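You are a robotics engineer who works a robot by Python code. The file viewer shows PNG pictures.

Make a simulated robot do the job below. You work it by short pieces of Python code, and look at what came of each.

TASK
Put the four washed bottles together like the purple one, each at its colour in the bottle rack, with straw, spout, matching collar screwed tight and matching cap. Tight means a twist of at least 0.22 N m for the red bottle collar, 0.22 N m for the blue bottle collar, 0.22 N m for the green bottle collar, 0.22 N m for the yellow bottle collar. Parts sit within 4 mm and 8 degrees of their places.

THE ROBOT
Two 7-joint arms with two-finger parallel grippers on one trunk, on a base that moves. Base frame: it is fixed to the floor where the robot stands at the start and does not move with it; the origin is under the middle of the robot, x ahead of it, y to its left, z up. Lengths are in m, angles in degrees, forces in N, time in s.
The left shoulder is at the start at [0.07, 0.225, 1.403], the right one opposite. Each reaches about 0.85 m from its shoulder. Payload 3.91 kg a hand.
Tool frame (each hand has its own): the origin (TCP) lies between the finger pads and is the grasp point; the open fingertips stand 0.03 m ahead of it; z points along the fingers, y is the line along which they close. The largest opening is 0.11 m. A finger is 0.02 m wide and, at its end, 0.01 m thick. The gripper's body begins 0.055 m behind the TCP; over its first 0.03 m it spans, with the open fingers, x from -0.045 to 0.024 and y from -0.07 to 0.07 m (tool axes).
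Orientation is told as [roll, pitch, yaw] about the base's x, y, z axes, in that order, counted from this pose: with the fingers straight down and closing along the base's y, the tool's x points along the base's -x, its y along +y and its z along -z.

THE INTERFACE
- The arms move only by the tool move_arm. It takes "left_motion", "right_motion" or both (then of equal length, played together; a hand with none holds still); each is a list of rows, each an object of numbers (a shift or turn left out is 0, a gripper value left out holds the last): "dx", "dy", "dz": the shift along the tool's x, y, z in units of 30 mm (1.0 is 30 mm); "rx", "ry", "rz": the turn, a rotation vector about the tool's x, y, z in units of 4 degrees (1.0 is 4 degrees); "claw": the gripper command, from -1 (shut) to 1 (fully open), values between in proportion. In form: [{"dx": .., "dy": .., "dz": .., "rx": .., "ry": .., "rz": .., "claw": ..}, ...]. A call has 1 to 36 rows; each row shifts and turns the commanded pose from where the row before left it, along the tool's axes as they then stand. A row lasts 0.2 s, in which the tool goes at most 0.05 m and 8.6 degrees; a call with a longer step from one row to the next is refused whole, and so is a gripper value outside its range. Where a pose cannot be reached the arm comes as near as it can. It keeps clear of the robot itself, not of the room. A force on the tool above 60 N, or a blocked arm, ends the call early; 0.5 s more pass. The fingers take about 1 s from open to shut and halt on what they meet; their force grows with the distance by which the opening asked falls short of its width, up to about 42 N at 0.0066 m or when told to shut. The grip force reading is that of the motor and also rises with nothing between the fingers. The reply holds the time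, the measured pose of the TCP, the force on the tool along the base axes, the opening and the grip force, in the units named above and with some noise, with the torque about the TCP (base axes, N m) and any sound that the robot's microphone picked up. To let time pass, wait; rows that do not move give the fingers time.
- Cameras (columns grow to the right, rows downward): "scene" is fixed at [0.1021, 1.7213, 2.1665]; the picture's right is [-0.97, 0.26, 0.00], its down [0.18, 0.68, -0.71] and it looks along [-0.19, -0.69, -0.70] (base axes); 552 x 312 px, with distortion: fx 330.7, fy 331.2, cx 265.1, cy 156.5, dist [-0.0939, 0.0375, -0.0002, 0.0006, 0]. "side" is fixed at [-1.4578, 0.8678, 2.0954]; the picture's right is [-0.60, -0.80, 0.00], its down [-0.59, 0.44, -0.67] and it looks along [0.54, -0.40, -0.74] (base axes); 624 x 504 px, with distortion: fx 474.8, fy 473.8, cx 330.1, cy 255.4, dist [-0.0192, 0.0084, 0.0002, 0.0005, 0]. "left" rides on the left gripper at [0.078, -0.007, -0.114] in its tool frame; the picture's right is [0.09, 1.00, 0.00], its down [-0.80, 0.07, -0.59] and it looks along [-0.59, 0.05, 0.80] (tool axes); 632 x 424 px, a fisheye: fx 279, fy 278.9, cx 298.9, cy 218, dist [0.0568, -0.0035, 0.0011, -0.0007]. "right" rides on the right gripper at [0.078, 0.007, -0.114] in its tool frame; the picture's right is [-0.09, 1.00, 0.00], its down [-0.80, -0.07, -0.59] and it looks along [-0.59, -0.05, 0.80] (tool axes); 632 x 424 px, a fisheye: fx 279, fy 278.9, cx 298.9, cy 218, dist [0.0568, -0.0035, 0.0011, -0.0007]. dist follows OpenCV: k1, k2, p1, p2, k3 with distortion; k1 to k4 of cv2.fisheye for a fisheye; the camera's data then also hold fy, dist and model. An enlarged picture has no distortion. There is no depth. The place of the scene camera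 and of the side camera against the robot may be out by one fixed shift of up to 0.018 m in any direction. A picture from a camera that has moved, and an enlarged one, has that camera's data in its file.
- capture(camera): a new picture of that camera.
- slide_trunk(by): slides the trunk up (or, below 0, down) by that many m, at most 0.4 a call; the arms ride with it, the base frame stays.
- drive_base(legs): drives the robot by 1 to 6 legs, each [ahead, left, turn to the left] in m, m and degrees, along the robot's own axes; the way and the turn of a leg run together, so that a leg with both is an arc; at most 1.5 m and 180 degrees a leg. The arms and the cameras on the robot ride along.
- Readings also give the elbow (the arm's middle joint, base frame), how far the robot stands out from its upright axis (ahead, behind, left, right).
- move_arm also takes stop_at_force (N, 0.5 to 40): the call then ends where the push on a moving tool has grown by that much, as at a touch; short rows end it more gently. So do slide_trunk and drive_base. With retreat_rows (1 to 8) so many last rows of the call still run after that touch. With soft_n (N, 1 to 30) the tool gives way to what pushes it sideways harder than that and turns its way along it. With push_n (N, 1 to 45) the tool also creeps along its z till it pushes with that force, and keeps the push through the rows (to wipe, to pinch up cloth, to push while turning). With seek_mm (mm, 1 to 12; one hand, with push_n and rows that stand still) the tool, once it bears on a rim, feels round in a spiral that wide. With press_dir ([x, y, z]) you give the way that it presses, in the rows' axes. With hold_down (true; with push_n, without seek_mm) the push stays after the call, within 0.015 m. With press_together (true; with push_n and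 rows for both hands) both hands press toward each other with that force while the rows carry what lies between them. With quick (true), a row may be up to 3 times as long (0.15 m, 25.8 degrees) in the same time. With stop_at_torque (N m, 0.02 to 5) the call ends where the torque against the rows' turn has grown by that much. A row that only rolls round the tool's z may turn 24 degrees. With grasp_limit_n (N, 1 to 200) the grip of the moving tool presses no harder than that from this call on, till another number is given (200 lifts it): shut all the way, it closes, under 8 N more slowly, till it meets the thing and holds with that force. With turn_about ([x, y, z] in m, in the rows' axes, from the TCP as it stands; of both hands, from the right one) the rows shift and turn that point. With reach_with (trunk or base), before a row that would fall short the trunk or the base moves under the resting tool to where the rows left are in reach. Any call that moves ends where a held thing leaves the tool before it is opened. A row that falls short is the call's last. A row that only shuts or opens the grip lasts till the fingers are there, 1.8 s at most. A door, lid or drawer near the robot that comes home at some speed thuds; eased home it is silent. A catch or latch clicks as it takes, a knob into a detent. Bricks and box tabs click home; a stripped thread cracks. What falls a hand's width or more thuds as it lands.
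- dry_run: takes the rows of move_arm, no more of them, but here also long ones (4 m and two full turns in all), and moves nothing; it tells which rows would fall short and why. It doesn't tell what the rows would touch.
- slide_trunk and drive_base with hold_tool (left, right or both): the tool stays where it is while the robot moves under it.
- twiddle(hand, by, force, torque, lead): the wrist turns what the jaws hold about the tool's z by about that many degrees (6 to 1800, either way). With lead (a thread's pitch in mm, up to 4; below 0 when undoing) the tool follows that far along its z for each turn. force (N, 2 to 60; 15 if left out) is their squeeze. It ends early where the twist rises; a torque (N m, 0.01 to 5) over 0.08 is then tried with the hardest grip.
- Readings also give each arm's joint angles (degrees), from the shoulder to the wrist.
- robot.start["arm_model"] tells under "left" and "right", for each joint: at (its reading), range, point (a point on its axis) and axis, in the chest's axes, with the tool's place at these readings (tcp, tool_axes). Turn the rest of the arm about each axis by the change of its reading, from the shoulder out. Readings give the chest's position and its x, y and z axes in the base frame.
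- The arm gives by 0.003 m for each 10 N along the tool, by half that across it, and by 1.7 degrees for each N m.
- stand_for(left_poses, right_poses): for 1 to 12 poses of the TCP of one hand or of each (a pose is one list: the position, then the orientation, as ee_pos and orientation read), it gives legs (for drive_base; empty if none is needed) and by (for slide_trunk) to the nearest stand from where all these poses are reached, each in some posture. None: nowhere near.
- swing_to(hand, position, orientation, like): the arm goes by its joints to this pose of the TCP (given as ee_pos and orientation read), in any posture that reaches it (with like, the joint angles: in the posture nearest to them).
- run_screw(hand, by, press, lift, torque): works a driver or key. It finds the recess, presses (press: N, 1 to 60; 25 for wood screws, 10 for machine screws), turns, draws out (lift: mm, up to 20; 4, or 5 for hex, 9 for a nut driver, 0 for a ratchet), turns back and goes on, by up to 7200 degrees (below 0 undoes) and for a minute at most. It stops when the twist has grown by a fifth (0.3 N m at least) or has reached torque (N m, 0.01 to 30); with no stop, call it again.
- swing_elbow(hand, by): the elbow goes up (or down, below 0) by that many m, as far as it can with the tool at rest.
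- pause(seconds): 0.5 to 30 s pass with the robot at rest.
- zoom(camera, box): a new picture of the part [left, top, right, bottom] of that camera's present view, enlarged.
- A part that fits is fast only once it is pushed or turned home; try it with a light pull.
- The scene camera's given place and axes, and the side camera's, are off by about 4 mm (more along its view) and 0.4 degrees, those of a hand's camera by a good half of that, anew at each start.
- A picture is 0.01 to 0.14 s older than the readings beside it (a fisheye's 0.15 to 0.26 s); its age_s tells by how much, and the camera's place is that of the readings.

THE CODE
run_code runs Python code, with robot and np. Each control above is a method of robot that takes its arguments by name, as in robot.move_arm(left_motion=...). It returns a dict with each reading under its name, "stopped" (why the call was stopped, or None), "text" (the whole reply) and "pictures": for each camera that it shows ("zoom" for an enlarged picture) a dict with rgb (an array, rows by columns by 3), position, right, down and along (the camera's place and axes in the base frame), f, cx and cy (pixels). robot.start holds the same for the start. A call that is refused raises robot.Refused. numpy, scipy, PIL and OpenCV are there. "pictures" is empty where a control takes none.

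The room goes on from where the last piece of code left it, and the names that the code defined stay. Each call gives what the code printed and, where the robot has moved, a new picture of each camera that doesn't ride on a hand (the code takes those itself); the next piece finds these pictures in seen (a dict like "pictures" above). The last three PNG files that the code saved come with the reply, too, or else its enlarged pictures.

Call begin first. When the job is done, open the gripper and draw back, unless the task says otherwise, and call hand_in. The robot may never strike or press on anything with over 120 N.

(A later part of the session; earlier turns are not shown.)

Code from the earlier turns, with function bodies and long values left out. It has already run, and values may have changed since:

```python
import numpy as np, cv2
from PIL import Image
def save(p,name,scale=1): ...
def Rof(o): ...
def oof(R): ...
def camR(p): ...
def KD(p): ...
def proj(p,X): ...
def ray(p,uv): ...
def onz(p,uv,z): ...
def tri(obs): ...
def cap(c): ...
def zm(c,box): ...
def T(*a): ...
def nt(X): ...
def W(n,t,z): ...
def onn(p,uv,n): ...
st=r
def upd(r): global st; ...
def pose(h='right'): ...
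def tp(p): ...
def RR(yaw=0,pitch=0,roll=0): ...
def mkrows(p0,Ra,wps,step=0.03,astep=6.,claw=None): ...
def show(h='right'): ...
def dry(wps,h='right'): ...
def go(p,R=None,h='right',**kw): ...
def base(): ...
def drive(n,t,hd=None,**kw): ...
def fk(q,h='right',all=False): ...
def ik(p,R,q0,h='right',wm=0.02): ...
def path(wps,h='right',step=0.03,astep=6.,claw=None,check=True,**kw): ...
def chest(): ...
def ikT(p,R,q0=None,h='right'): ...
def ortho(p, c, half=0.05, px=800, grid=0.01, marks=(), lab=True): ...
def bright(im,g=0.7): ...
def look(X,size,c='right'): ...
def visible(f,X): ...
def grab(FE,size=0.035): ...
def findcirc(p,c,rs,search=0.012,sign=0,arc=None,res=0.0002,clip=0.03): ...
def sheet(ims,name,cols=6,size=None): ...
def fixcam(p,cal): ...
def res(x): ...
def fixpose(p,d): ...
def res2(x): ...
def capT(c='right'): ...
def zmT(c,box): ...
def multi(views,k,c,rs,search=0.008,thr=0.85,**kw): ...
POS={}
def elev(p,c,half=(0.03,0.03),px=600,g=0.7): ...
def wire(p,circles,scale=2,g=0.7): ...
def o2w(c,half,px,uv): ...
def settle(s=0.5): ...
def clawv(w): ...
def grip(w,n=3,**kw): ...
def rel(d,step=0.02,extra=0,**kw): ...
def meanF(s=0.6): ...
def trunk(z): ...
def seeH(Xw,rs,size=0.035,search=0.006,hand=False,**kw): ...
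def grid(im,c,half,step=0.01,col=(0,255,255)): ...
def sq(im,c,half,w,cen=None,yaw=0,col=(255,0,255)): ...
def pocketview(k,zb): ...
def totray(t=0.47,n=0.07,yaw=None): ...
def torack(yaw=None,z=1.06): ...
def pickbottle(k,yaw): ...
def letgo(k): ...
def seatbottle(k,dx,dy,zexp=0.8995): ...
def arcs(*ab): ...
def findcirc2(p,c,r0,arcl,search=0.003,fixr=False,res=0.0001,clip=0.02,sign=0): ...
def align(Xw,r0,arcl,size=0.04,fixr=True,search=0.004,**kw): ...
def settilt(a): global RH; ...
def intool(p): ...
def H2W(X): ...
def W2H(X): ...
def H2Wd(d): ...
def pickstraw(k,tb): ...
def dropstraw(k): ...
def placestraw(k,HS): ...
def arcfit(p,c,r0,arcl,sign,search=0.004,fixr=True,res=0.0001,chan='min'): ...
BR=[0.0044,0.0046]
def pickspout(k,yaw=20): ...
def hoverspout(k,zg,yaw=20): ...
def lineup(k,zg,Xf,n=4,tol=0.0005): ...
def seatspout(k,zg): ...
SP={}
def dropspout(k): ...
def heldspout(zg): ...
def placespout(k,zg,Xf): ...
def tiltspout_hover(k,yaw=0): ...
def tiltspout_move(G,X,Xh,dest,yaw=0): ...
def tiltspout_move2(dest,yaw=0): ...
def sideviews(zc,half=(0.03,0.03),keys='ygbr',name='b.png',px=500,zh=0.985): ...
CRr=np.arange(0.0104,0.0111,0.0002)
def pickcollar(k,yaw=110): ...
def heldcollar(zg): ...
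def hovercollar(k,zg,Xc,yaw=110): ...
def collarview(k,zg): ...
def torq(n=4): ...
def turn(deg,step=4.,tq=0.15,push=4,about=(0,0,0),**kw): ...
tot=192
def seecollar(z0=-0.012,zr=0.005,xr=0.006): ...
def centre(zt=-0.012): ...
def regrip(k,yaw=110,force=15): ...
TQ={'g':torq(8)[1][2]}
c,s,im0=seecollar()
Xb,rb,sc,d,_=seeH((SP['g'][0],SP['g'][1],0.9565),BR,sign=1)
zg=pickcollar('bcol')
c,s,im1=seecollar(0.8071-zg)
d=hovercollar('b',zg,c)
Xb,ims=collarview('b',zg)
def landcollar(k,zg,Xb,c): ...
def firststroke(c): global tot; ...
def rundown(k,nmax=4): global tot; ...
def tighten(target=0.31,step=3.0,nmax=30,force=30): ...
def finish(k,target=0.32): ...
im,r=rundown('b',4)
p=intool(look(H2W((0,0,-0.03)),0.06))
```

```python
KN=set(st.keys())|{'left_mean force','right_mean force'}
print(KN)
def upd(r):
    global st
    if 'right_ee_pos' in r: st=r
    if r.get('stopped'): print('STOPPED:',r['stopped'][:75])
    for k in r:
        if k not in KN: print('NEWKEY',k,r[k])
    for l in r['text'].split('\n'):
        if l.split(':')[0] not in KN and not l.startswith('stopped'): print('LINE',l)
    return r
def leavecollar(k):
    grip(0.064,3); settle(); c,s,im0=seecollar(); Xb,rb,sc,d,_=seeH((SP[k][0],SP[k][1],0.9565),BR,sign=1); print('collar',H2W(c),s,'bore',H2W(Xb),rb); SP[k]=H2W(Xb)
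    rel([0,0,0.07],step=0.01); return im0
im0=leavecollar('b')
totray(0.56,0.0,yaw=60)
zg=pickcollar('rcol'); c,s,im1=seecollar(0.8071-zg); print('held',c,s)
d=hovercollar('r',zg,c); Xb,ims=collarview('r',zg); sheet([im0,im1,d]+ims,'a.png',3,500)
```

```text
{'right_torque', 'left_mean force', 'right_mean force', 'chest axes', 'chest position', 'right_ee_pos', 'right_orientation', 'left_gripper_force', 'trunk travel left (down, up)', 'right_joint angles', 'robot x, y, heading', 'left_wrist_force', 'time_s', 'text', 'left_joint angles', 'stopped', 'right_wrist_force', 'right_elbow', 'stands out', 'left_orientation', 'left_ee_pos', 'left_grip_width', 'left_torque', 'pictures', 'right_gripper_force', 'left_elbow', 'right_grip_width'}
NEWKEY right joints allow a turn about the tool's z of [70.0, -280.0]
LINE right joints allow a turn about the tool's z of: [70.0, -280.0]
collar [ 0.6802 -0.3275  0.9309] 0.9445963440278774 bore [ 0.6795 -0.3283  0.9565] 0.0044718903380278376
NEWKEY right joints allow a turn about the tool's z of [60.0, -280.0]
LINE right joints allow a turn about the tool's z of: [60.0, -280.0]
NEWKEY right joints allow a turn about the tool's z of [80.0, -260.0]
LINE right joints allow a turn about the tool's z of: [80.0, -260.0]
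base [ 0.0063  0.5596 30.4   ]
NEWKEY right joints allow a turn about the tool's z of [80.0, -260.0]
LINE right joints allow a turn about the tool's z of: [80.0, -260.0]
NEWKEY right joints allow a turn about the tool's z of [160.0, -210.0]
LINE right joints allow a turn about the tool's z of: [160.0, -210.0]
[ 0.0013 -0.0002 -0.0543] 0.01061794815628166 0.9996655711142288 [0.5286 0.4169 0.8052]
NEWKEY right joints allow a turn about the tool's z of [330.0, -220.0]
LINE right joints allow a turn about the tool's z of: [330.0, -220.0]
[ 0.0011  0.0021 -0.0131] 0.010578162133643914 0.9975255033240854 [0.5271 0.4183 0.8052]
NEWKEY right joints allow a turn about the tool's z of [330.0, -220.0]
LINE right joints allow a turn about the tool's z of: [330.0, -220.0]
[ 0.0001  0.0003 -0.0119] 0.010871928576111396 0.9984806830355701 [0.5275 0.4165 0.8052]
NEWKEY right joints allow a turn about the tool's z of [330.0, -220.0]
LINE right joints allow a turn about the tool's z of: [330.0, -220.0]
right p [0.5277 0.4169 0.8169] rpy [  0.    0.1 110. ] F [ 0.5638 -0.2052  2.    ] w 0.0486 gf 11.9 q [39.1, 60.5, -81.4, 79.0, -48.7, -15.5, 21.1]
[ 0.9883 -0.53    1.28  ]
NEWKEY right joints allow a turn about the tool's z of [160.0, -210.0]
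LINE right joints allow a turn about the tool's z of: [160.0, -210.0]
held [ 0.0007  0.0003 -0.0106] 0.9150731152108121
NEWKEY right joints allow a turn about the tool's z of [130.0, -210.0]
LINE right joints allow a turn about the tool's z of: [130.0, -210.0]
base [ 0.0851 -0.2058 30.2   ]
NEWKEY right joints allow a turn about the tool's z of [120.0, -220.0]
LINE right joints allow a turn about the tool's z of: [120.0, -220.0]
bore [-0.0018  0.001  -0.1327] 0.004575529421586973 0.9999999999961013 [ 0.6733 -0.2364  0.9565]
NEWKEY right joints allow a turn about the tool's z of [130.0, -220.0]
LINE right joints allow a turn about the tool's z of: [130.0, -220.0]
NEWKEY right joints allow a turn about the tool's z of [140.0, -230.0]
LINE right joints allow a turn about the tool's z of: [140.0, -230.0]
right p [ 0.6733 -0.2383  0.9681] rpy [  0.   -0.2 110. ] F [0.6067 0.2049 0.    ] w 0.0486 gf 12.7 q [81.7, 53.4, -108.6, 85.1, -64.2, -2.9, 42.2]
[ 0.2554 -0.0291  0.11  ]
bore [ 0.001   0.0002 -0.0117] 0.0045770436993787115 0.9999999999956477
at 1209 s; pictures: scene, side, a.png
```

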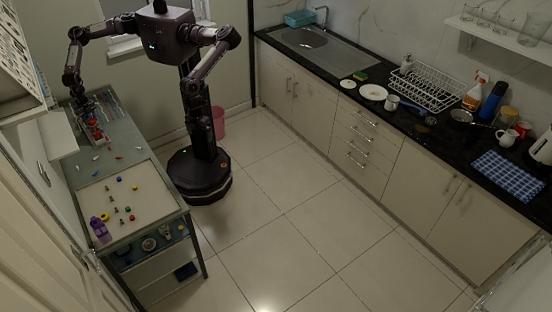

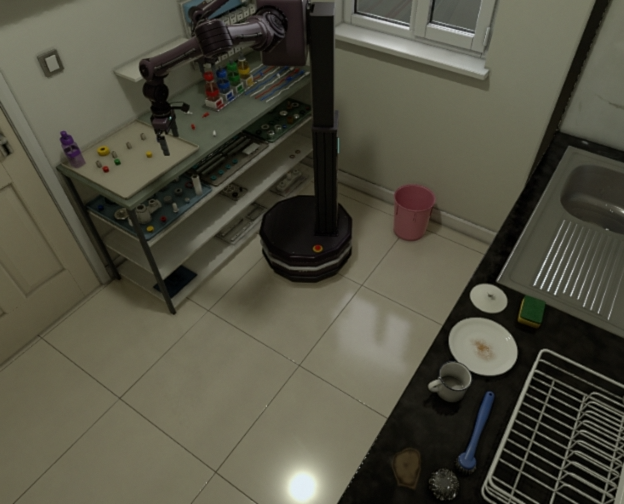

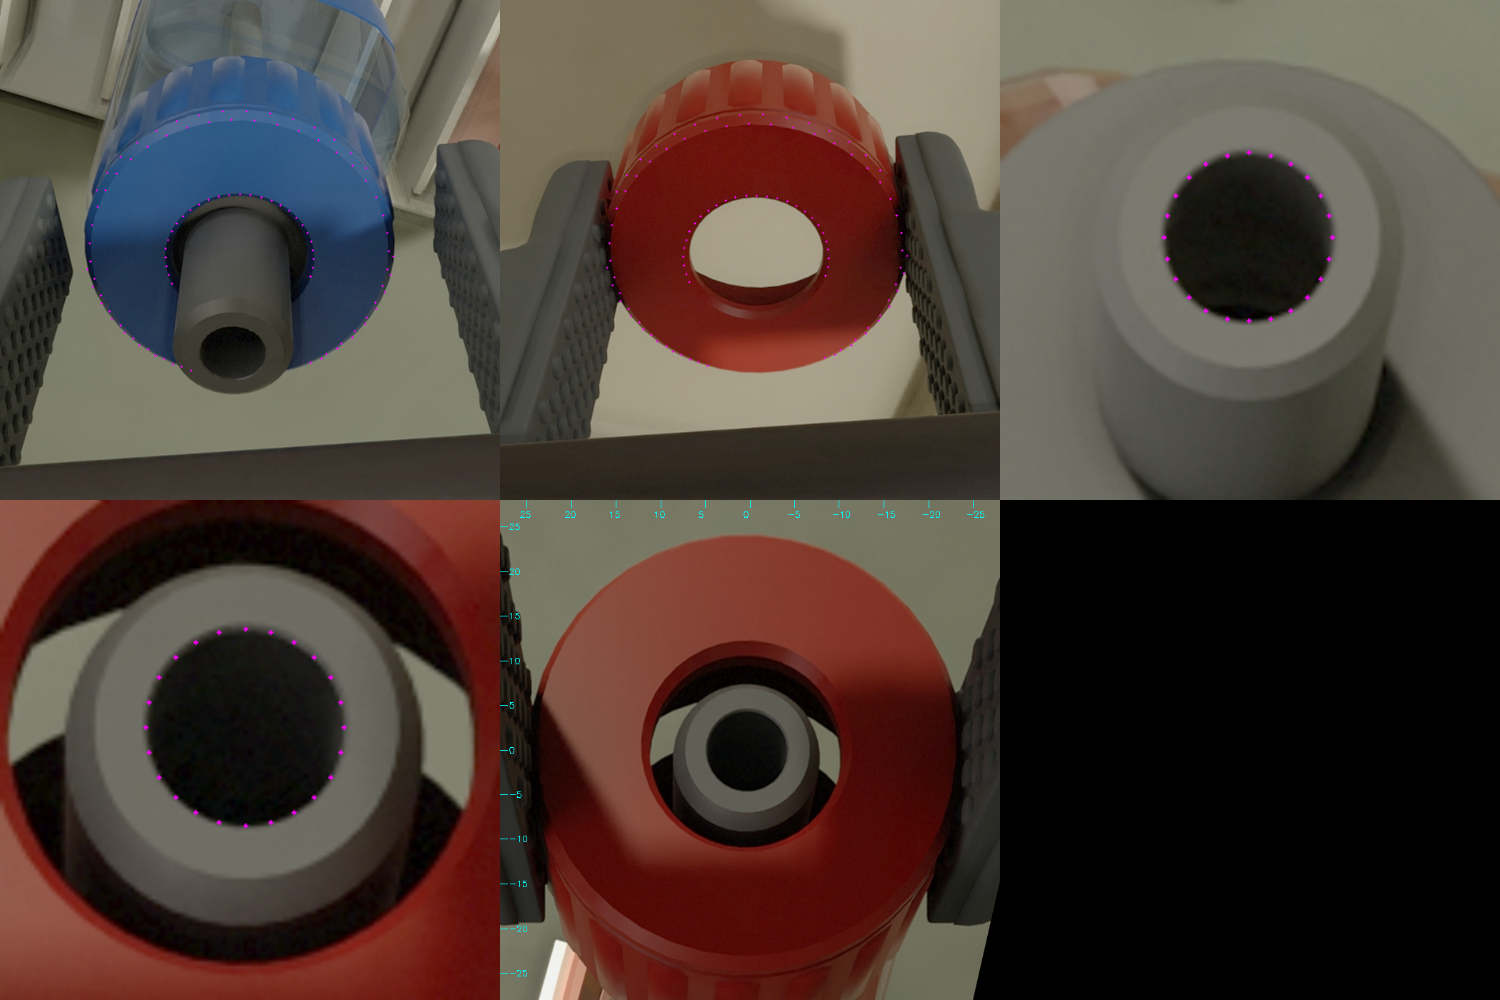

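```python
KN|={"right joints allow a turn about the tool's z of"}
landcollar('r',zg,Xb,c); r=firststroke(c); assert not r['stopped']
im,r=rundown('r',8); print(tot)
p=intool(look(H2W((0,0,-0.03)),0.06)); sheet([im,bright(p['rgb'])],'a.png')
```

```text
STOPPED: stopped in row 22 (right hand): the force on the tool changed by as much as
NEWKEY stopped in row 22 (right hand) the force on the tool changed by as much as was asked; the commanded pose now lies on the row's line, as far along as the tool got
right p [ 0.6736 -0.2373  0.9489] rpy [  0.1  -0.1 110. ] F [ 0.1624  0.1537 -0.5   ] w 0.0486 gf 12.8 q [79.3, 51.9, -108.8, 82.6, -62.0, -3.2, 41.4]
(array([-0.2691, -0.067 , -0.665 ]), array([-0.0162, -0.0154,  0.015 ])) collar bottom 0.9143017706356686
turn -> yaw 62.1 p [ 0.6729 -0.2382  0.9482] rp [-0.   0.1] F [-0.1879  0.0684  3.    ] T [0.   0.   0.04] w 0.0486 11.9
turn -> yaw 14.1 p [ 0.672  -0.2377  0.948 ] rp [0. 0.] F [0.1627 1.3242 4.3   ] T [0.0521 0.0555 0.05  ] w 0.0486 12.3
(array([ 0.2008, -0.0624,  3.635 ]), array([0.0103, 0.0282, 0.04  ]))
 collar [-0.     -0.0008 -0.0108] 0.96 world [ 0.6741 -0.238   0.9371]
 collar [-0.      0.0001 -0.0118] 0.96 world [ 0.6733 -0.2385  0.9374]
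 gripped 0.0493 [-0.3973 -0.0682  0.27  ]
turn -> yaw 13.9 p [ 0.6733 -0.2379  0.949 ] rp [ 0.  -0.2] F [0.6239 0.8371 1.2   ] T [ 0.1555 -0.0992 -0.03  ] w 0.0493 12.8
total 191.90000000000003 [0.7529 0.6358 1.515 ] [ 0.1209 -0.0334  0.    ]
 collar [-0.0015 -0.0001 -0.0124] 0.96 world [ 0.6736 -0.238   0.9358]
 collar [-0.0002 -0.0001 -0.0114] 0.96 world [ 0.6729 -0.2393  0.9378]
 gripped 0.0496 [-0.0407  1.0577  0.13  ]
turn -> yaw 14.0 p [ 0.6743 -0.2376  0.948 ] rp [0.3 0.2] F [-1.2558  0.3507  3.7   ] T [-0.0376  0.0137  0.02  ] w 0.0496 11.9
total 287.90000000000003 [-0.786   0.0041  4.055 ] [-0.0103 -0.0282  0.025 ]
 collar [ 0.0003  0.0003 -0.0124] 0.96 world [ 0.6728 -0.2392  0.9374]
 gripped 0.0485 [0.1017 0.2503 1.49  ]
turn -> yaw 13.8 p [ 0.6734 -0.2383  0.9482] rp [0.1 0. ] F [0.5555 0.6491 4.4   ] T [ 0.0863 -0.0846  0.03  ] w 0.0485 12.7
total 384.00000000000006 [0.7491 1.0203 4.47  ] [ 0.0354 -0.0342  0.055 ]
 collar [ 0.0006  0.0003 -0.013 ] 0.96 world [ 0.6735 -0.238   0.936 ]
 gripped 0.0487 [-0.0675 -0.1563  2.16  ]
turn -> yaw 14.3 p [ 0.6728 -0.2381  0.9481] rp [0.  0.3] F [-1.2216  0.4446  1.4   ] T [0.0231 0.0342 0.05  ] w 0.0487 12.4
total 479.90000000000003 [-0.8035  0.2339  1.745 ] [ 0.0081  0.0077 -0.02  ]
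 collar [ 0.0008  0.0004 -0.0148] 0.96 world [ 0.673  -0.2383  0.9339]
 collar [-0.0001  0.0002 -0.0122] 0.96 world [ 0.6731 -0.2385  0.9344]
 gripped 0.0495 [-0.7683 -0.7952  2.05  ]
turn -> yaw 14.3 p [ 0.6734 -0.2381  0.9462] rp [-0.2 -0.5] F [ 0.5552 -0.5213  3.9   ] T [-0.0256 -0.012   0.01  ] w 0.0495 12.8
total 575.8000000000001 [ 1.2758 -0.7197  4.13  ] [-0.0769 -0.0359  0.04  ]
 collar [ 0.0001  0.0011 -0.0138] 0.96 world [ 0.6736 -0.2389  0.9349]
 collar [-0.0003 -0.     -0.012 ] 0.96 world [ 0.6741 -0.2375  0.9335]
 gripped 0.049 [-0.2699  0.3111 -0.11  ]
turn -> yaw 14.1 p [ 0.6746 -0.2384  0.9435] rp [0.3 0. ] F [1.5892 0.2729 3.1   ] T [-0.0931 -0.0512  0.06  ] w 0.049 12.3
total 671.8000000000001 [ 1.6886 -0.1996  2.715 ] [-0.0709 -0.1072  0.01  ]
 collar [-0.     -0.0005 -0.0118] 0.96 world [ 0.674  -0.2372  0.9324]
 collar [-0.0002  0.0006 -0.0124] 0.96 world [ 0.6733 -0.2385  0.9333]
 gripped 0.0494 [-0.5982 -0.3569  1.89  ]
STOPPED: stopped in row 12 (right hand): the torque grew by the amount asked; the co
NEWKEY stopped in row 12 (right hand) the torque grew by the amount asked; the commanded pose is now the measured one
turn -> yaw 64.9 p [ 0.6738 -0.2384  0.9457] rp [-0.1 -0.1] F [ 0.0003  1.1705 -0.2   ] T [0.0197 0.0248 0.02  ] w 0.0494 12.1
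total 716.8000000000001 [-0.3311  0.0407  0.23  ] [-0.0047  0.0017  0.005 ]
716.8000000000001
at 1329 s; pictures: scene, side, a.png
```

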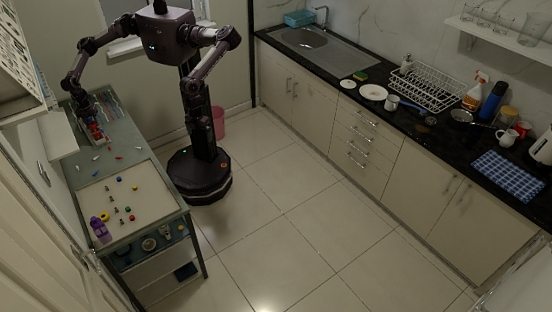

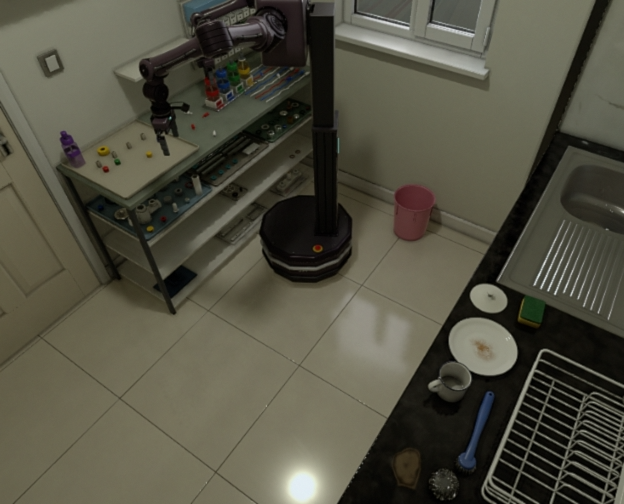

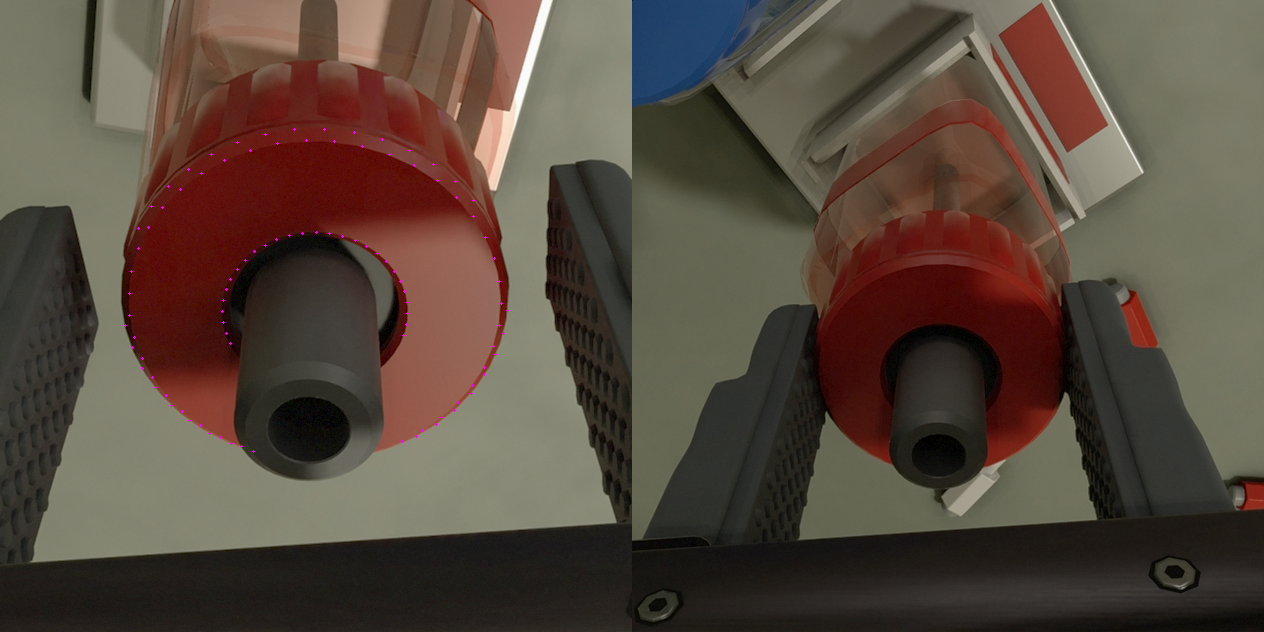

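```python
def upd(r):
    global st
    if 'right_ee_pos' in r: st=r
    if r.get('stopped'): print('STOPPED:',r['stopped'][:75])
    for l in r['text'].split('\n'):
        if l.split(':')[0] not in KN and not l.startswith('stopped'): print('LINE',l)
    return r
TQ['r']=finish('r'); im0=leavecollar('r')
totray(0.50,0.11,yaw=60); trunk(1.30); show()
X=POS['ycol']; print(dry([((X[0]-0.01,X[1],0.97),RR(60)),((X[0],X[1],0.815),RR(60))])['text'])
```

```text
grip 0.0491 24.2
yaw 61.9 t0 0.11 Tz 0.083 Txy [ 0.04 -0.  ] F [-0.6 -0.  -0.2] z 0.9457
yaw 59.0 t0 0.13 Tz 0.097 Txy [-0.    0.03] F [-0.8  0.1 -0. ] z 0.9457
yaw 56.2 t0 0.17 Tz 0.097 Txy [-0.    0.02] F [-0.5  0.1  0. ] z 0.9457
yaw 53.3 t0 0.16 Tz 0.113 Txy [ 0.   -0.01] F [-0.5  0.3 -0. ] z 0.9458
yaw 49.8 t0 0.19 Tz 0.133 Txy [ 0.03 -0.02] F [-0.6  0.4 -0.1] z 0.9457
yaw 47.1 t0 0.21 Tz 0.130 Txy [-0.02  0.02] F [-0.6 -0.2  1.6] z 0.9456
yaw 44.1 t0 0.22 Tz 0.147 Txy [ 0.02 -0.02] F [-0.8 -0.5  1.8] z 0.9456
yaw 41.2 t0 0.28 Tz 0.183 Txy [0.01 0.  ] F [-0.5 -0.2 -0.1] z 0.9456
yaw 38.1 t0 0.32 Tz 0.210 Txy [0.01 0.  ] F [-1.2 -0.7  1.3] z 0.9455
yaw 35.3 t0 0.39 Tz 0.250 Txy [0.01 0.01] F [-0.8 -0.3 -0. ] z 0.9456
yaw 33.1 t0 0.37 Tz 0.257 Txy [-0.17 -0.03] F [ 0.1 -1.2  1.5] z 0.9455
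yaw 31.2 t0 0.40 Tz 0.290 Txy [0.01 0.01] F [-0.4 -0.8  1.8] z 0.9455
yaw 29.1 t0 0.47 Tz 0.297 Txy [0.02 0.02] F [-0.7 -0.3 -0. ] z 0.9455
yaw 27.1 t0 0.47 Tz 0.323 Txy [-0.06  0.04] F [-0.9 -0.4  0.1] z 0.9455
collar [ 0.6735 -0.2384  0.9322] 0.9525987216826131 bore [ 0.6738 -0.2383  0.9565] 0.004550470210936659
base [ 0.1091  0.5016 30.4   ]
right p [0.6377 0.3488 0.9712] rpy [ 0.   0.  60.4] F [-0.6149  0.6495 -0.2   ] w 0.0642 gf 0.0 q [78.9, 83.6, -90.4, 111.7, -79.7, -5.3, 87.8]
every row is in reach
at 1363 s; pictures: scene, side, 2088_zoom.png, 2090_zoom.png
```

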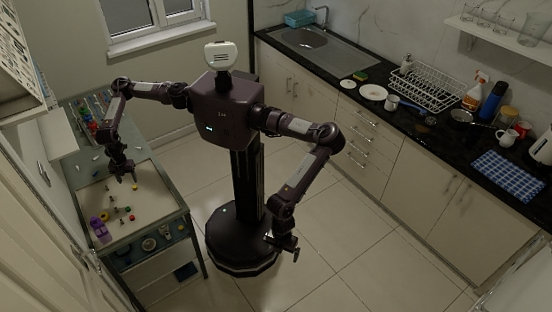

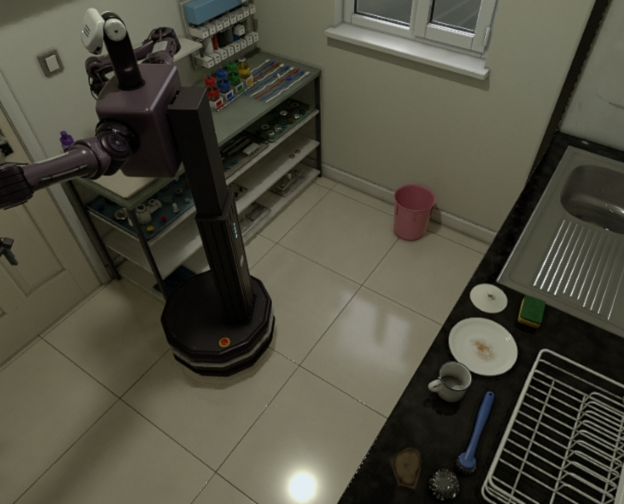

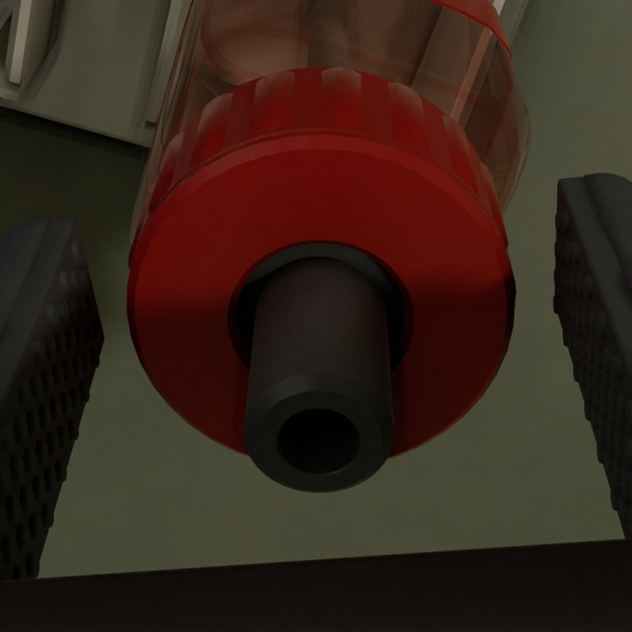

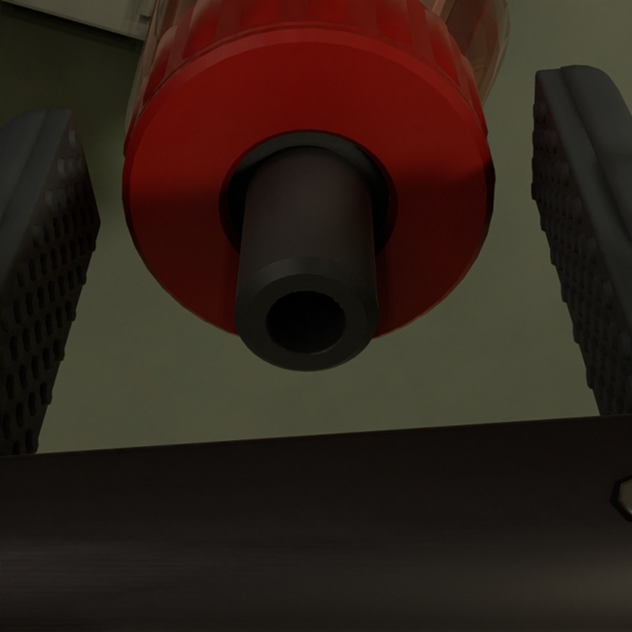

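```python
grip(0.066,2)
path([((X[0]-0.02,X[1]-0.005,0.97),RR(60))]); r=go((X[0],X[1],0.89),RR(60),step=0.005,stop_at_force=3); settle(); show()
z=zm('scene',[65,165,165,250]); Image.fromarray(bright(z['rgb'])).resize((1104,630)).save('c.png')
z=zm('side',[40,80,160,190]); Image.fromarray(bright(z['rgb'])).resize((936,756)).save('b.png')
save(capT(),'a.png',1.5)
```

```text
right p [0.8146 0.3603 0.8917] rpy [ 0.  -0.2 60. ] F [-0.1109  0.5725  0.8   ] w 0.0661 gf 0.1 q [81.1, 52.1, -107.2, 54.0, -66.5, 9.5, 65.3]
at 1371 s; pictures: scene, side, c.png, b.png, a.png
```

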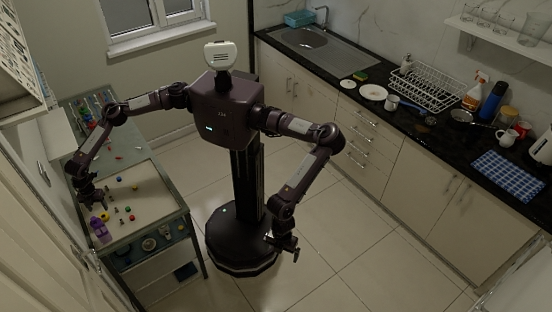

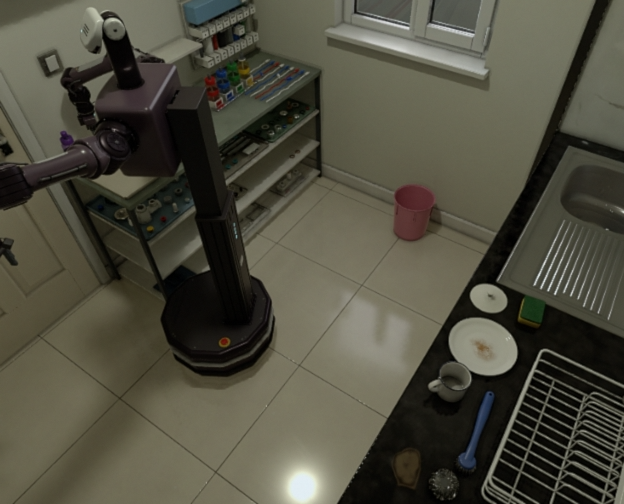

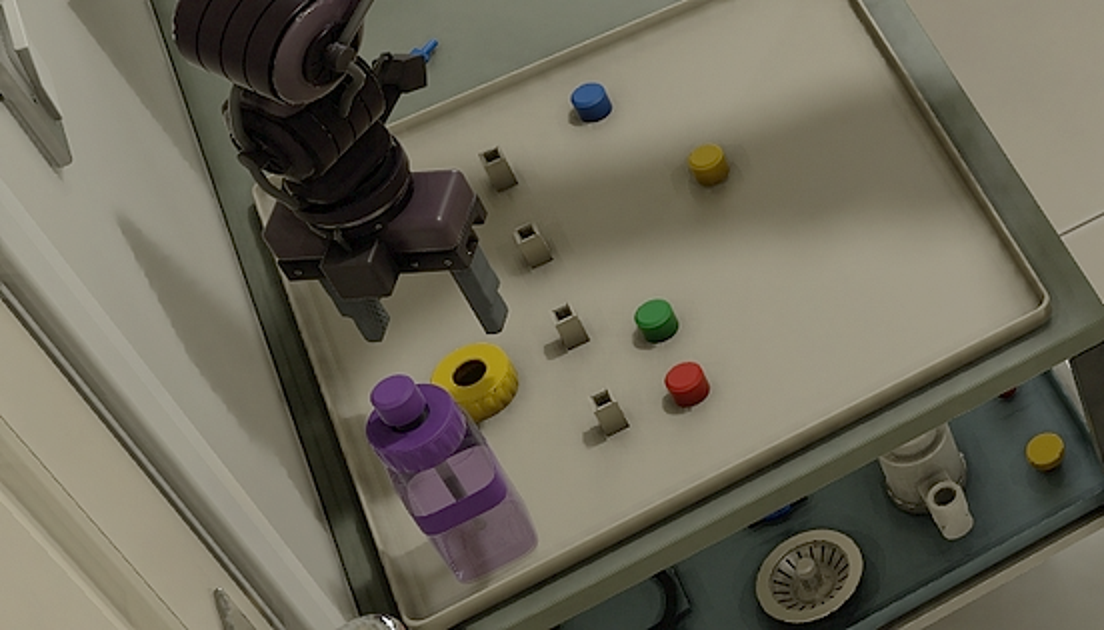

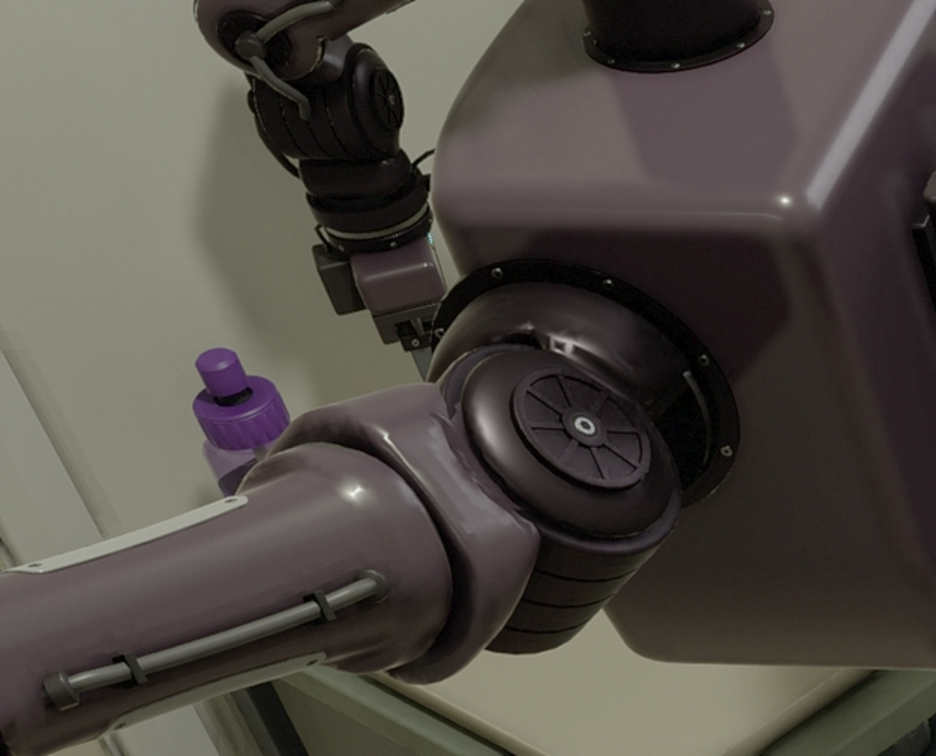

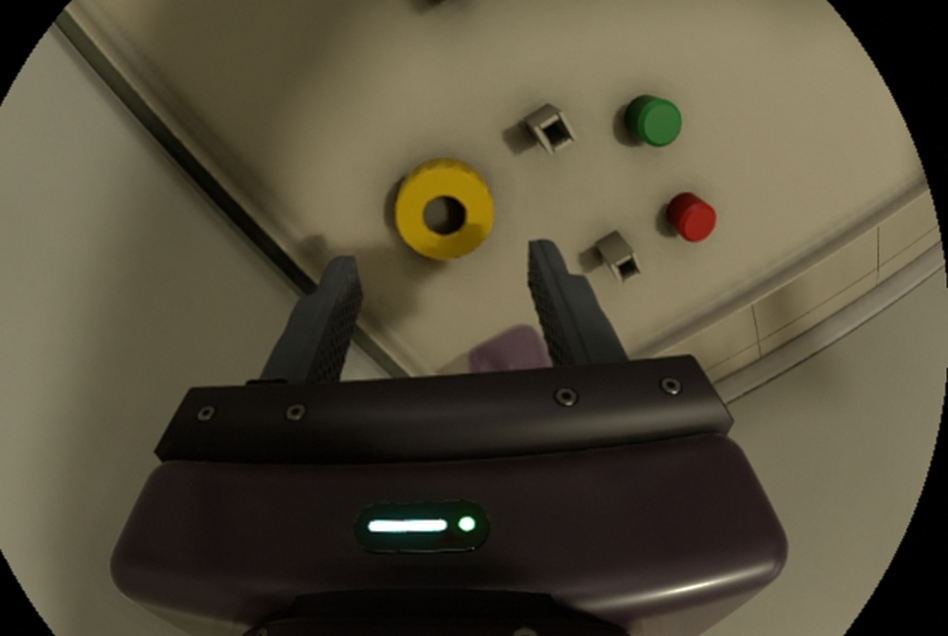

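```python
X=POS['ycol'].copy(); X[2]=0.8052
r=rel([0,0,-0.032],step=0.005,stop_at_force=3); assert not r['stopped']; settle()
Xh,r_,sc,dbg,p=seeH(X,CRr); print(Xh,r_,sc)
r=rel(H2Wd([Xh[0],Xh[1]-0.0002,0])+[0,0,0.8185-pose()[0][2]],step=0.005,stop_at_force=3); assert not r['stopped']
centre(-0.011)
grip(0,4,grasp_limit_n=15); show(); print(meanF()); zg=pose()[0][2]; assert 0.047<st['right_grip_width']<0.053
rel([0,0,0.06],step=0.01); go((0.70,0.35,0.95),RR(60)); settle()
c,s,im1=seecollar(0.8071-zg); print('held',c,s)
trunk(1.39)
d=hovercollar('y',zg,c); Xb,ims=collarview('y',zg); sheet([im1,d]+ims,'a.png',2,500)
```

```text
[-0.0013  0.0005 -0.0529] 0.010612208132195773 0.9999889524597998
 collar [ 0.0003  0.0008 -0.0126] 0.88 world [0.8159 0.3601 0.8063]
 collar [ 0.0003  0.0001 -0.011 ] 0.89 world [0.8143 0.3595 0.8077]
right p [0.8138 0.3592 0.8188] rpy [ 0.   0.1 60. ] F [-0.7518  0.2736 -0.8   ] w 0.0486 gf 12.4 q [71.7, 44.0, -109.6, 41.6, -57.6, 13.9, 64.5]
[-0.0043 -0.041   0.17  ]
held [ 0.0004  0.0004 -0.0107] 0.9150840879028185
base [ 0.0931 -0.205  31.    ]
bore [-0.0005  0.0014 -0.1337] 0.004576619662670542 0.9999999999719862 [ 0.6949 -0.5044  0.9565]
right p [ 0.6942 -0.506   0.9696] rpy [  0.1   0.  110.2] F [ 0.1195 -0.2563 -0.1   ] w 0.0486 gf 12.2 q [76.1, 85.4, -105.1, 81.4, -61.2, 3.0, 7.7]
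[ 0.1709  0.2358 -0.03  ]
bore [ 0.0003 -0.0002 -0.0132] 0.004593486036518293 0.999999999999693
at 1402 s; pictures: scene, side, a.png
```

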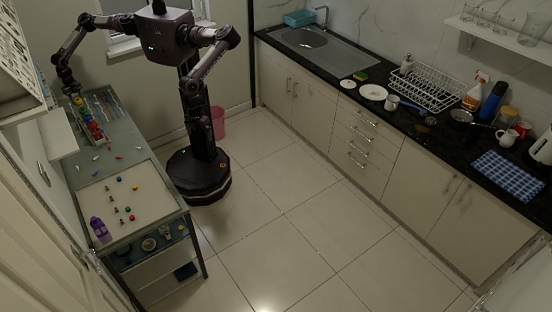

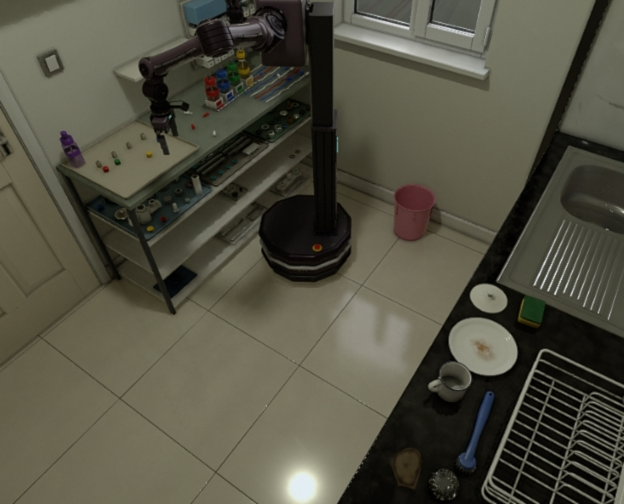

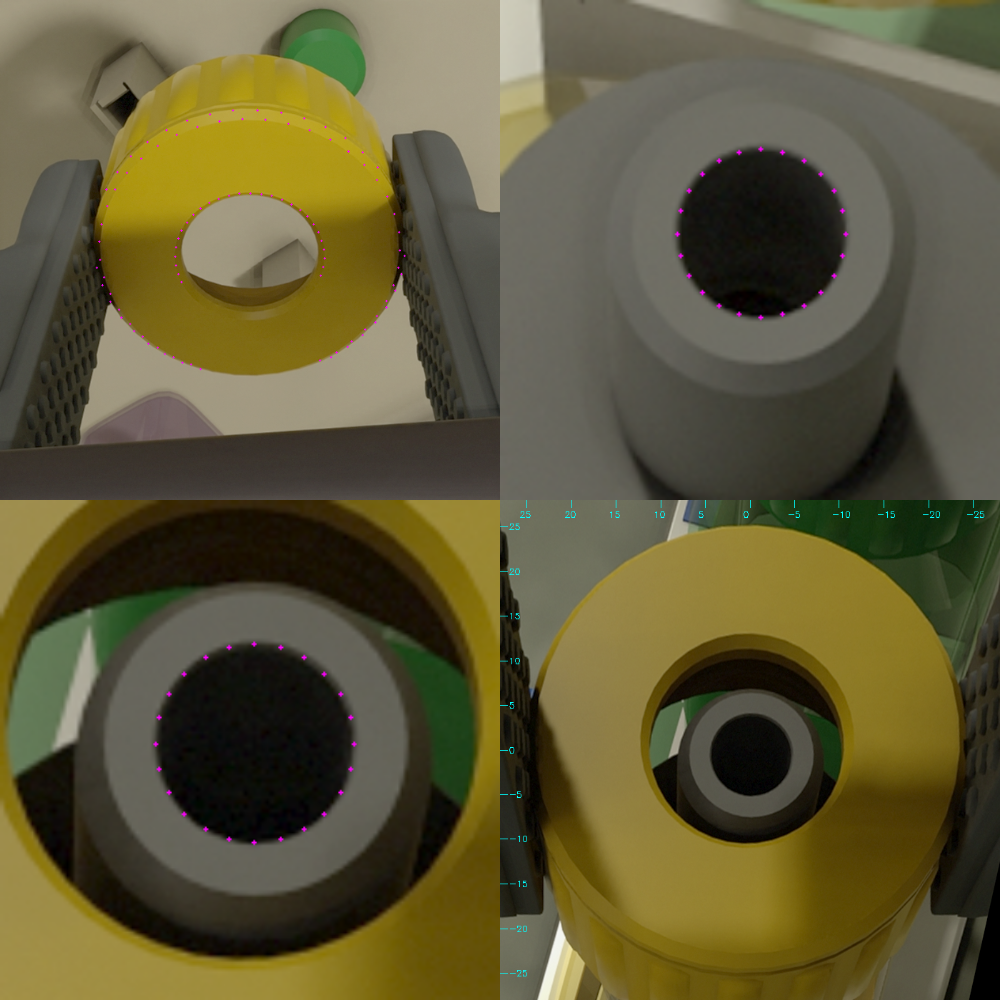

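```python
landcollar('y',zg,Xb,c); r=firststroke(c); assert not r['stopped']
im,r=rundown('y',8); print(tot)
p=intool(look(H2W((0,0,-0.03)),0.06)); sheet([im,bright(p['rgb'])],'a.png')
```

```text
STOPPED: stopped in row 24 (right hand): the force on the tool changed by as much as
right p [ 0.6948 -0.5055  0.9491] rpy [  0.3   0.1 110.1] F [-0.9659 -1.7768 -0.6   ] w 0.0486 gf 12.6 q [73.3, 83.1, -106.0, 79.1, -57.6, 3.8, 8.2]
(array([-0.1864, -0.5121, -0.07  ]), array([-0.0709,  0.0684, -0.005 ])) collar bottom 0.9144015941273207
turn -> yaw 62.1 p [ 0.6948 -0.5048  0.9487] rp [-0.1  0. ] F [ 0.179 -1.555  2.8  ] T [-0.0478 -0.0145  0.03  ] w 0.0486 12.3
turn -> yaw 13.9 p [ 0.6947 -0.5049  0.9484] rp [-0.1 -0.4] F [-0.0173 -0.6322  4.1   ] T [-0.0197 -0.0248  0.05  ] w 0.0486 12.4
(array([ 0.2961, -1.2039,  4.515 ]), array([ 0.0064, -0.0555,  0.03  ]))
 collar [-0.0017  0.0003 -0.011 ] 0.92 world [ 0.6945 -0.507   0.9385]
 collar [-0.0001  0.0004 -0.0116] 0.93 world [ 0.694  -0.507   0.9377]
 gripped 0.0491 [ 0.6775 -0.0976  2.36  ]
turn -> yaw 13.8 p [ 0.6944 -0.5072  0.9505] rp [0.5 0.3] F [ 0.9739 -0.2481  2.7   ] T [ 0.0384 -0.0991  0.01  ] w 0.0491 12.8
total 192.2 [1.31 0.88 2.21] [ 0.0982 -0.1102  0.015 ]
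 collar [ 0.0004 -0.     -0.0128] 0.95 world [ 0.6938 -0.5071  0.9378]
 gripped 0.0495 [-0.1829 -0.0931 -0.01  ]
turn -> yaw 14.1 p [ 0.6938 -0.5066  0.9489] rp [-0.4 -0.2] F [-0.2049  0.6067  2.1   ] T [0.0325 0.0307 0.02  ] w 0.0495 12.1
total 288.0 [-0.7089  0.6252  2.35  ] [0.0214 0.0295 0.015 ]
 collar [-0.      0.0008 -0.0144] 0.97 world [ 0.6945 -0.5074  0.9361]
 collar [ 0.0004 -0.     -0.012 ] 0.93 world [ 0.6945 -0.5072  0.9362]
 gripped 0.0491 [-0.2424  0.7374  0.25  ]
turn -> yaw 13.8 p [ 0.6953 -0.5061  0.9463] rp [ 0.4 -0.3] F [ 1.8707 -1.0002  3.2   ] T [-0.0359 -0.0401  0.03  ] w 0.0491 12.6
total 384.0 [0.8565 0.1458 2.32  ] [ 0.0209 -0.0449  0.035 ]
 collar [-0.0002 -0.0005 -0.0116] 0.92 world [ 0.6948 -0.5077  0.9356]
 collar [ 0.0004  0.0008 -0.0118] 0.94 world [ 0.6946 -0.5074  0.9365]
 gripped 0.0488 [-0.7032 -0.2655  0.06  ]
turn -> yaw 13.9 p [ 0.6952 -0.5071  0.9475] rp [0.1 0.1] F [-1.1104  1.0426  5.1   ] T [0.0462 0.0683 0.04  ] w 0.0488 12.7
total 480.5 [-1.0615  0.1682  4.62  ] [0.0137 0.0376 0.04  ]
 collar [-0.0002  0.0009 -0.0126] 0.92 world [ 0.6943 -0.5074  0.9348]
 gripped 0.0489 [-0.0222 -0.1196  2.35  ]
turn -> yaw 14.1 p [ 0.695  -0.507   0.9472] rp [-0.3 -0.1] F [-0.0601 -1.0423  0.9   ] T [ 0.0282 -0.0103  0.06  ] w 0.0489 12.0
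total 576.4 [-0.1013 -0.3515  2.325 ] [-0.0132 -0.0218  0.005 ]
 collar [ 0.0007  0.0008 -0.0144] 0.95 world [ 0.6937 -0.5087  0.9345]
 collar [-0.0007  0.0002 -0.0118] 0.92 world [ 0.6942 -0.5072  0.9337]
 collar [ 0.0004  0.0007 -0.0126] 0.93 world [ 0.694  -0.5064  0.9341]
 gripped 0.0492 [ 0.1708 -0.3495  0.11  ]
turn -> yaw 14.1 p [ 0.6947 -0.5059  0.9438] rp [0.  0.1] F [0.6751 0.3928 1.5   ] T [-0.0205 -0.0564  0.02  ] w 0.0492 12.3
total 672.1 [-0.1686  0.37    2.225 ] [ 0.0068 -0.0397 -0.005 ]
 collar [-0.0002  0.0008 -0.0122] 0.93 world [ 0.6939 -0.5069  0.9325]
 gripped 0.0496 [ 0.1667  0.4288 -0.05  ]
STOPPED: stopped in row 13 (right hand): the torque grew by the amount asked; the co
turn -> yaw 61.7 p [ 0.6946 -0.5063  0.9441] rp [-0.4 -0.2] F [-0.5296  0.2992  1.3   ] T [ 0.041  -0.0043  0.01  ] w 0.0496 12.4
total 720.0 [-0.0585  0.1171 -0.055 ] [0.0222 0.0026 0.005 ]
720.0
at 1522 s; pictures: scene, side, a.png
```

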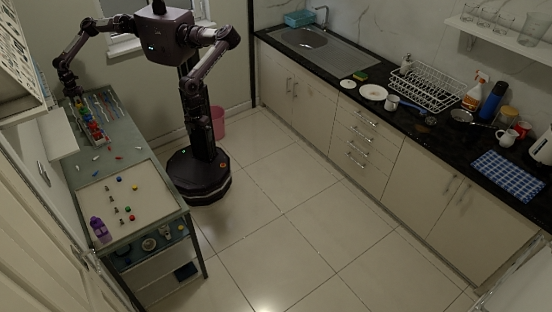

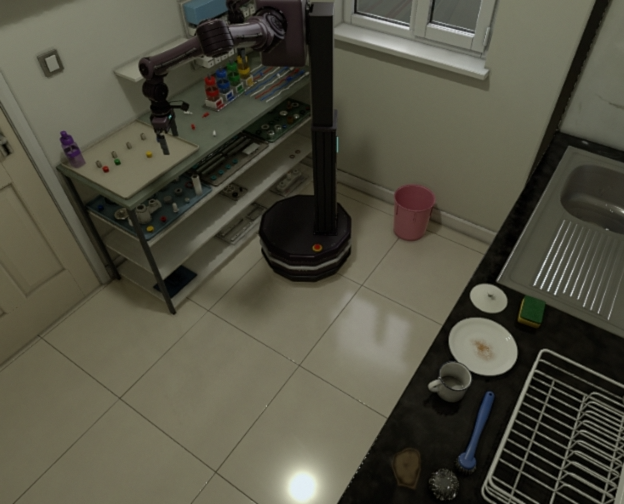

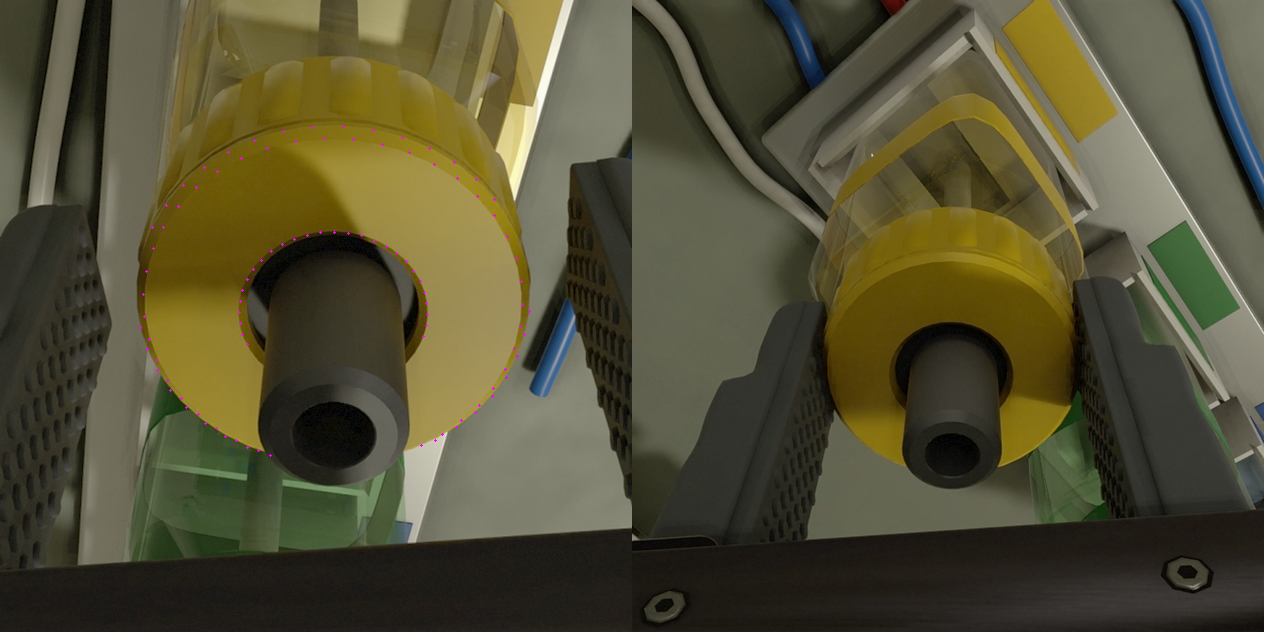

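```python
TQ['y']=finish('y'); im0=leavecollar('y')
def retest(k):
    X=SP[k]; path([((X[0],X[1],1.01),RR(40))]); r=go((X[0],X[1],0.945),RR(40),step=0.005,stop_at_force=4); assert not r['stopped']
    centre(); grip(0,3,grasp_limit_n=30); y0=oof(pose()[1])[2]
    for i in range(8):
        r=upd(robot.move_arm(right_motion=[{'rz':1.0/4},{'dx':0.0}])); t0=r['right_torque'][2]; print(k,'turned %.1f'%(y0-oof(pose()[1])[2]),'t0',t0)
        if t0>0.32: break
    return leavecollar(k)
im1=retest('g')
sheet([im0,im1],'a.png')
```

```text
grip 0.0492 23.8
yaw 58.6 t0 0.13 Tz 0.093 Txy [ 0.01 -0.06] F [ 0.   0.2 -0.2] z 0.9441
yaw 56.0 t0 0.15 Tz 0.093 Txy [ 0.   -0.06] F [ 0.   0.1 -0.1] z 0.9441
yaw 52.8 t0 0.14 Tz 0.090 Txy [-0.01 -0.04] F [-0.1  0.4  0.2] z 0.9441
yaw 49.9 t0 0.22 Tz 0.140 Txy [ 0.01 -0.06] F [ 0.   0.5 -0.1] z 0.9441
yaw 46.8 t0 0.25 Tz 0.147 Txy [ 0.04 -0.03] F [0.3 0.2 0. ] z 0.944
yaw 43.9 t0 0.23 Tz 0.167 Txy [-0.02 -0.05] F [ 0.4  0.3 -0. ] z 0.944
yaw 40.7 t0 0.34 Tz 0.207 Txy [-0.03 -0.06] F [0.1 0.6 0.2] z 0.944
yaw 37.7 t0 0.30 Tz 0.207 Txy [ 0.01 -0.05] F [0.2 0.1 0.2] z 0.944
yaw 35.0 t0 0.35 Tz 0.233 Txy [ 0.   -0.05] F [-0.2  0.4  0.3] z 0.944
yaw 31.8 t0 0.38 Tz 0.267 Txy [ 0.   -0.04] F [ 0.4  0.6 -0. ] z 0.944
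yaw 30.1 t0 0.43 Tz 0.273 Txy [-0.02 -0.03] F [0.  0.5 0.3] z 0.944
yaw 27.9 t0 0.43 Tz 0.287 Txy [-0.  0.] F [0.2 0.1 0.1] z 0.944
yaw 26.4 t0 0.47 Tz 0.307 Txy [ 0.01 -0.02] F [ 0.2  0.1 -0.5] z 0.9439
yaw 24.1 t0 0.49 Tz 0.357 Txy [-0.03 -0.02] F [0.1 0.4 0.1] z 0.9439
collar [ 0.6952 -0.506   0.9305] 0.9489648949676547 bore [ 0.694  -0.5058  0.9565] 0.004483085030899155
 collar [ 0.0013 -0.0009 -0.0132] 0.95 world [ 0.6871 -0.4156  0.9322]
 collar [ 0.0001  0.0001 -0.012 ] 0.94 world [ 0.6882 -0.4173  0.9305]
g turned 0.4 t0 0.32
g turned 1.5 t0 0.36
collar [ 0.6877 -0.4164  0.9328] 0.9333873233875709 bore [ 0.6888 -0.4168  0.9565] 0.0045805721651936745
at 1563 s; pictures: scene, side, a.png
```

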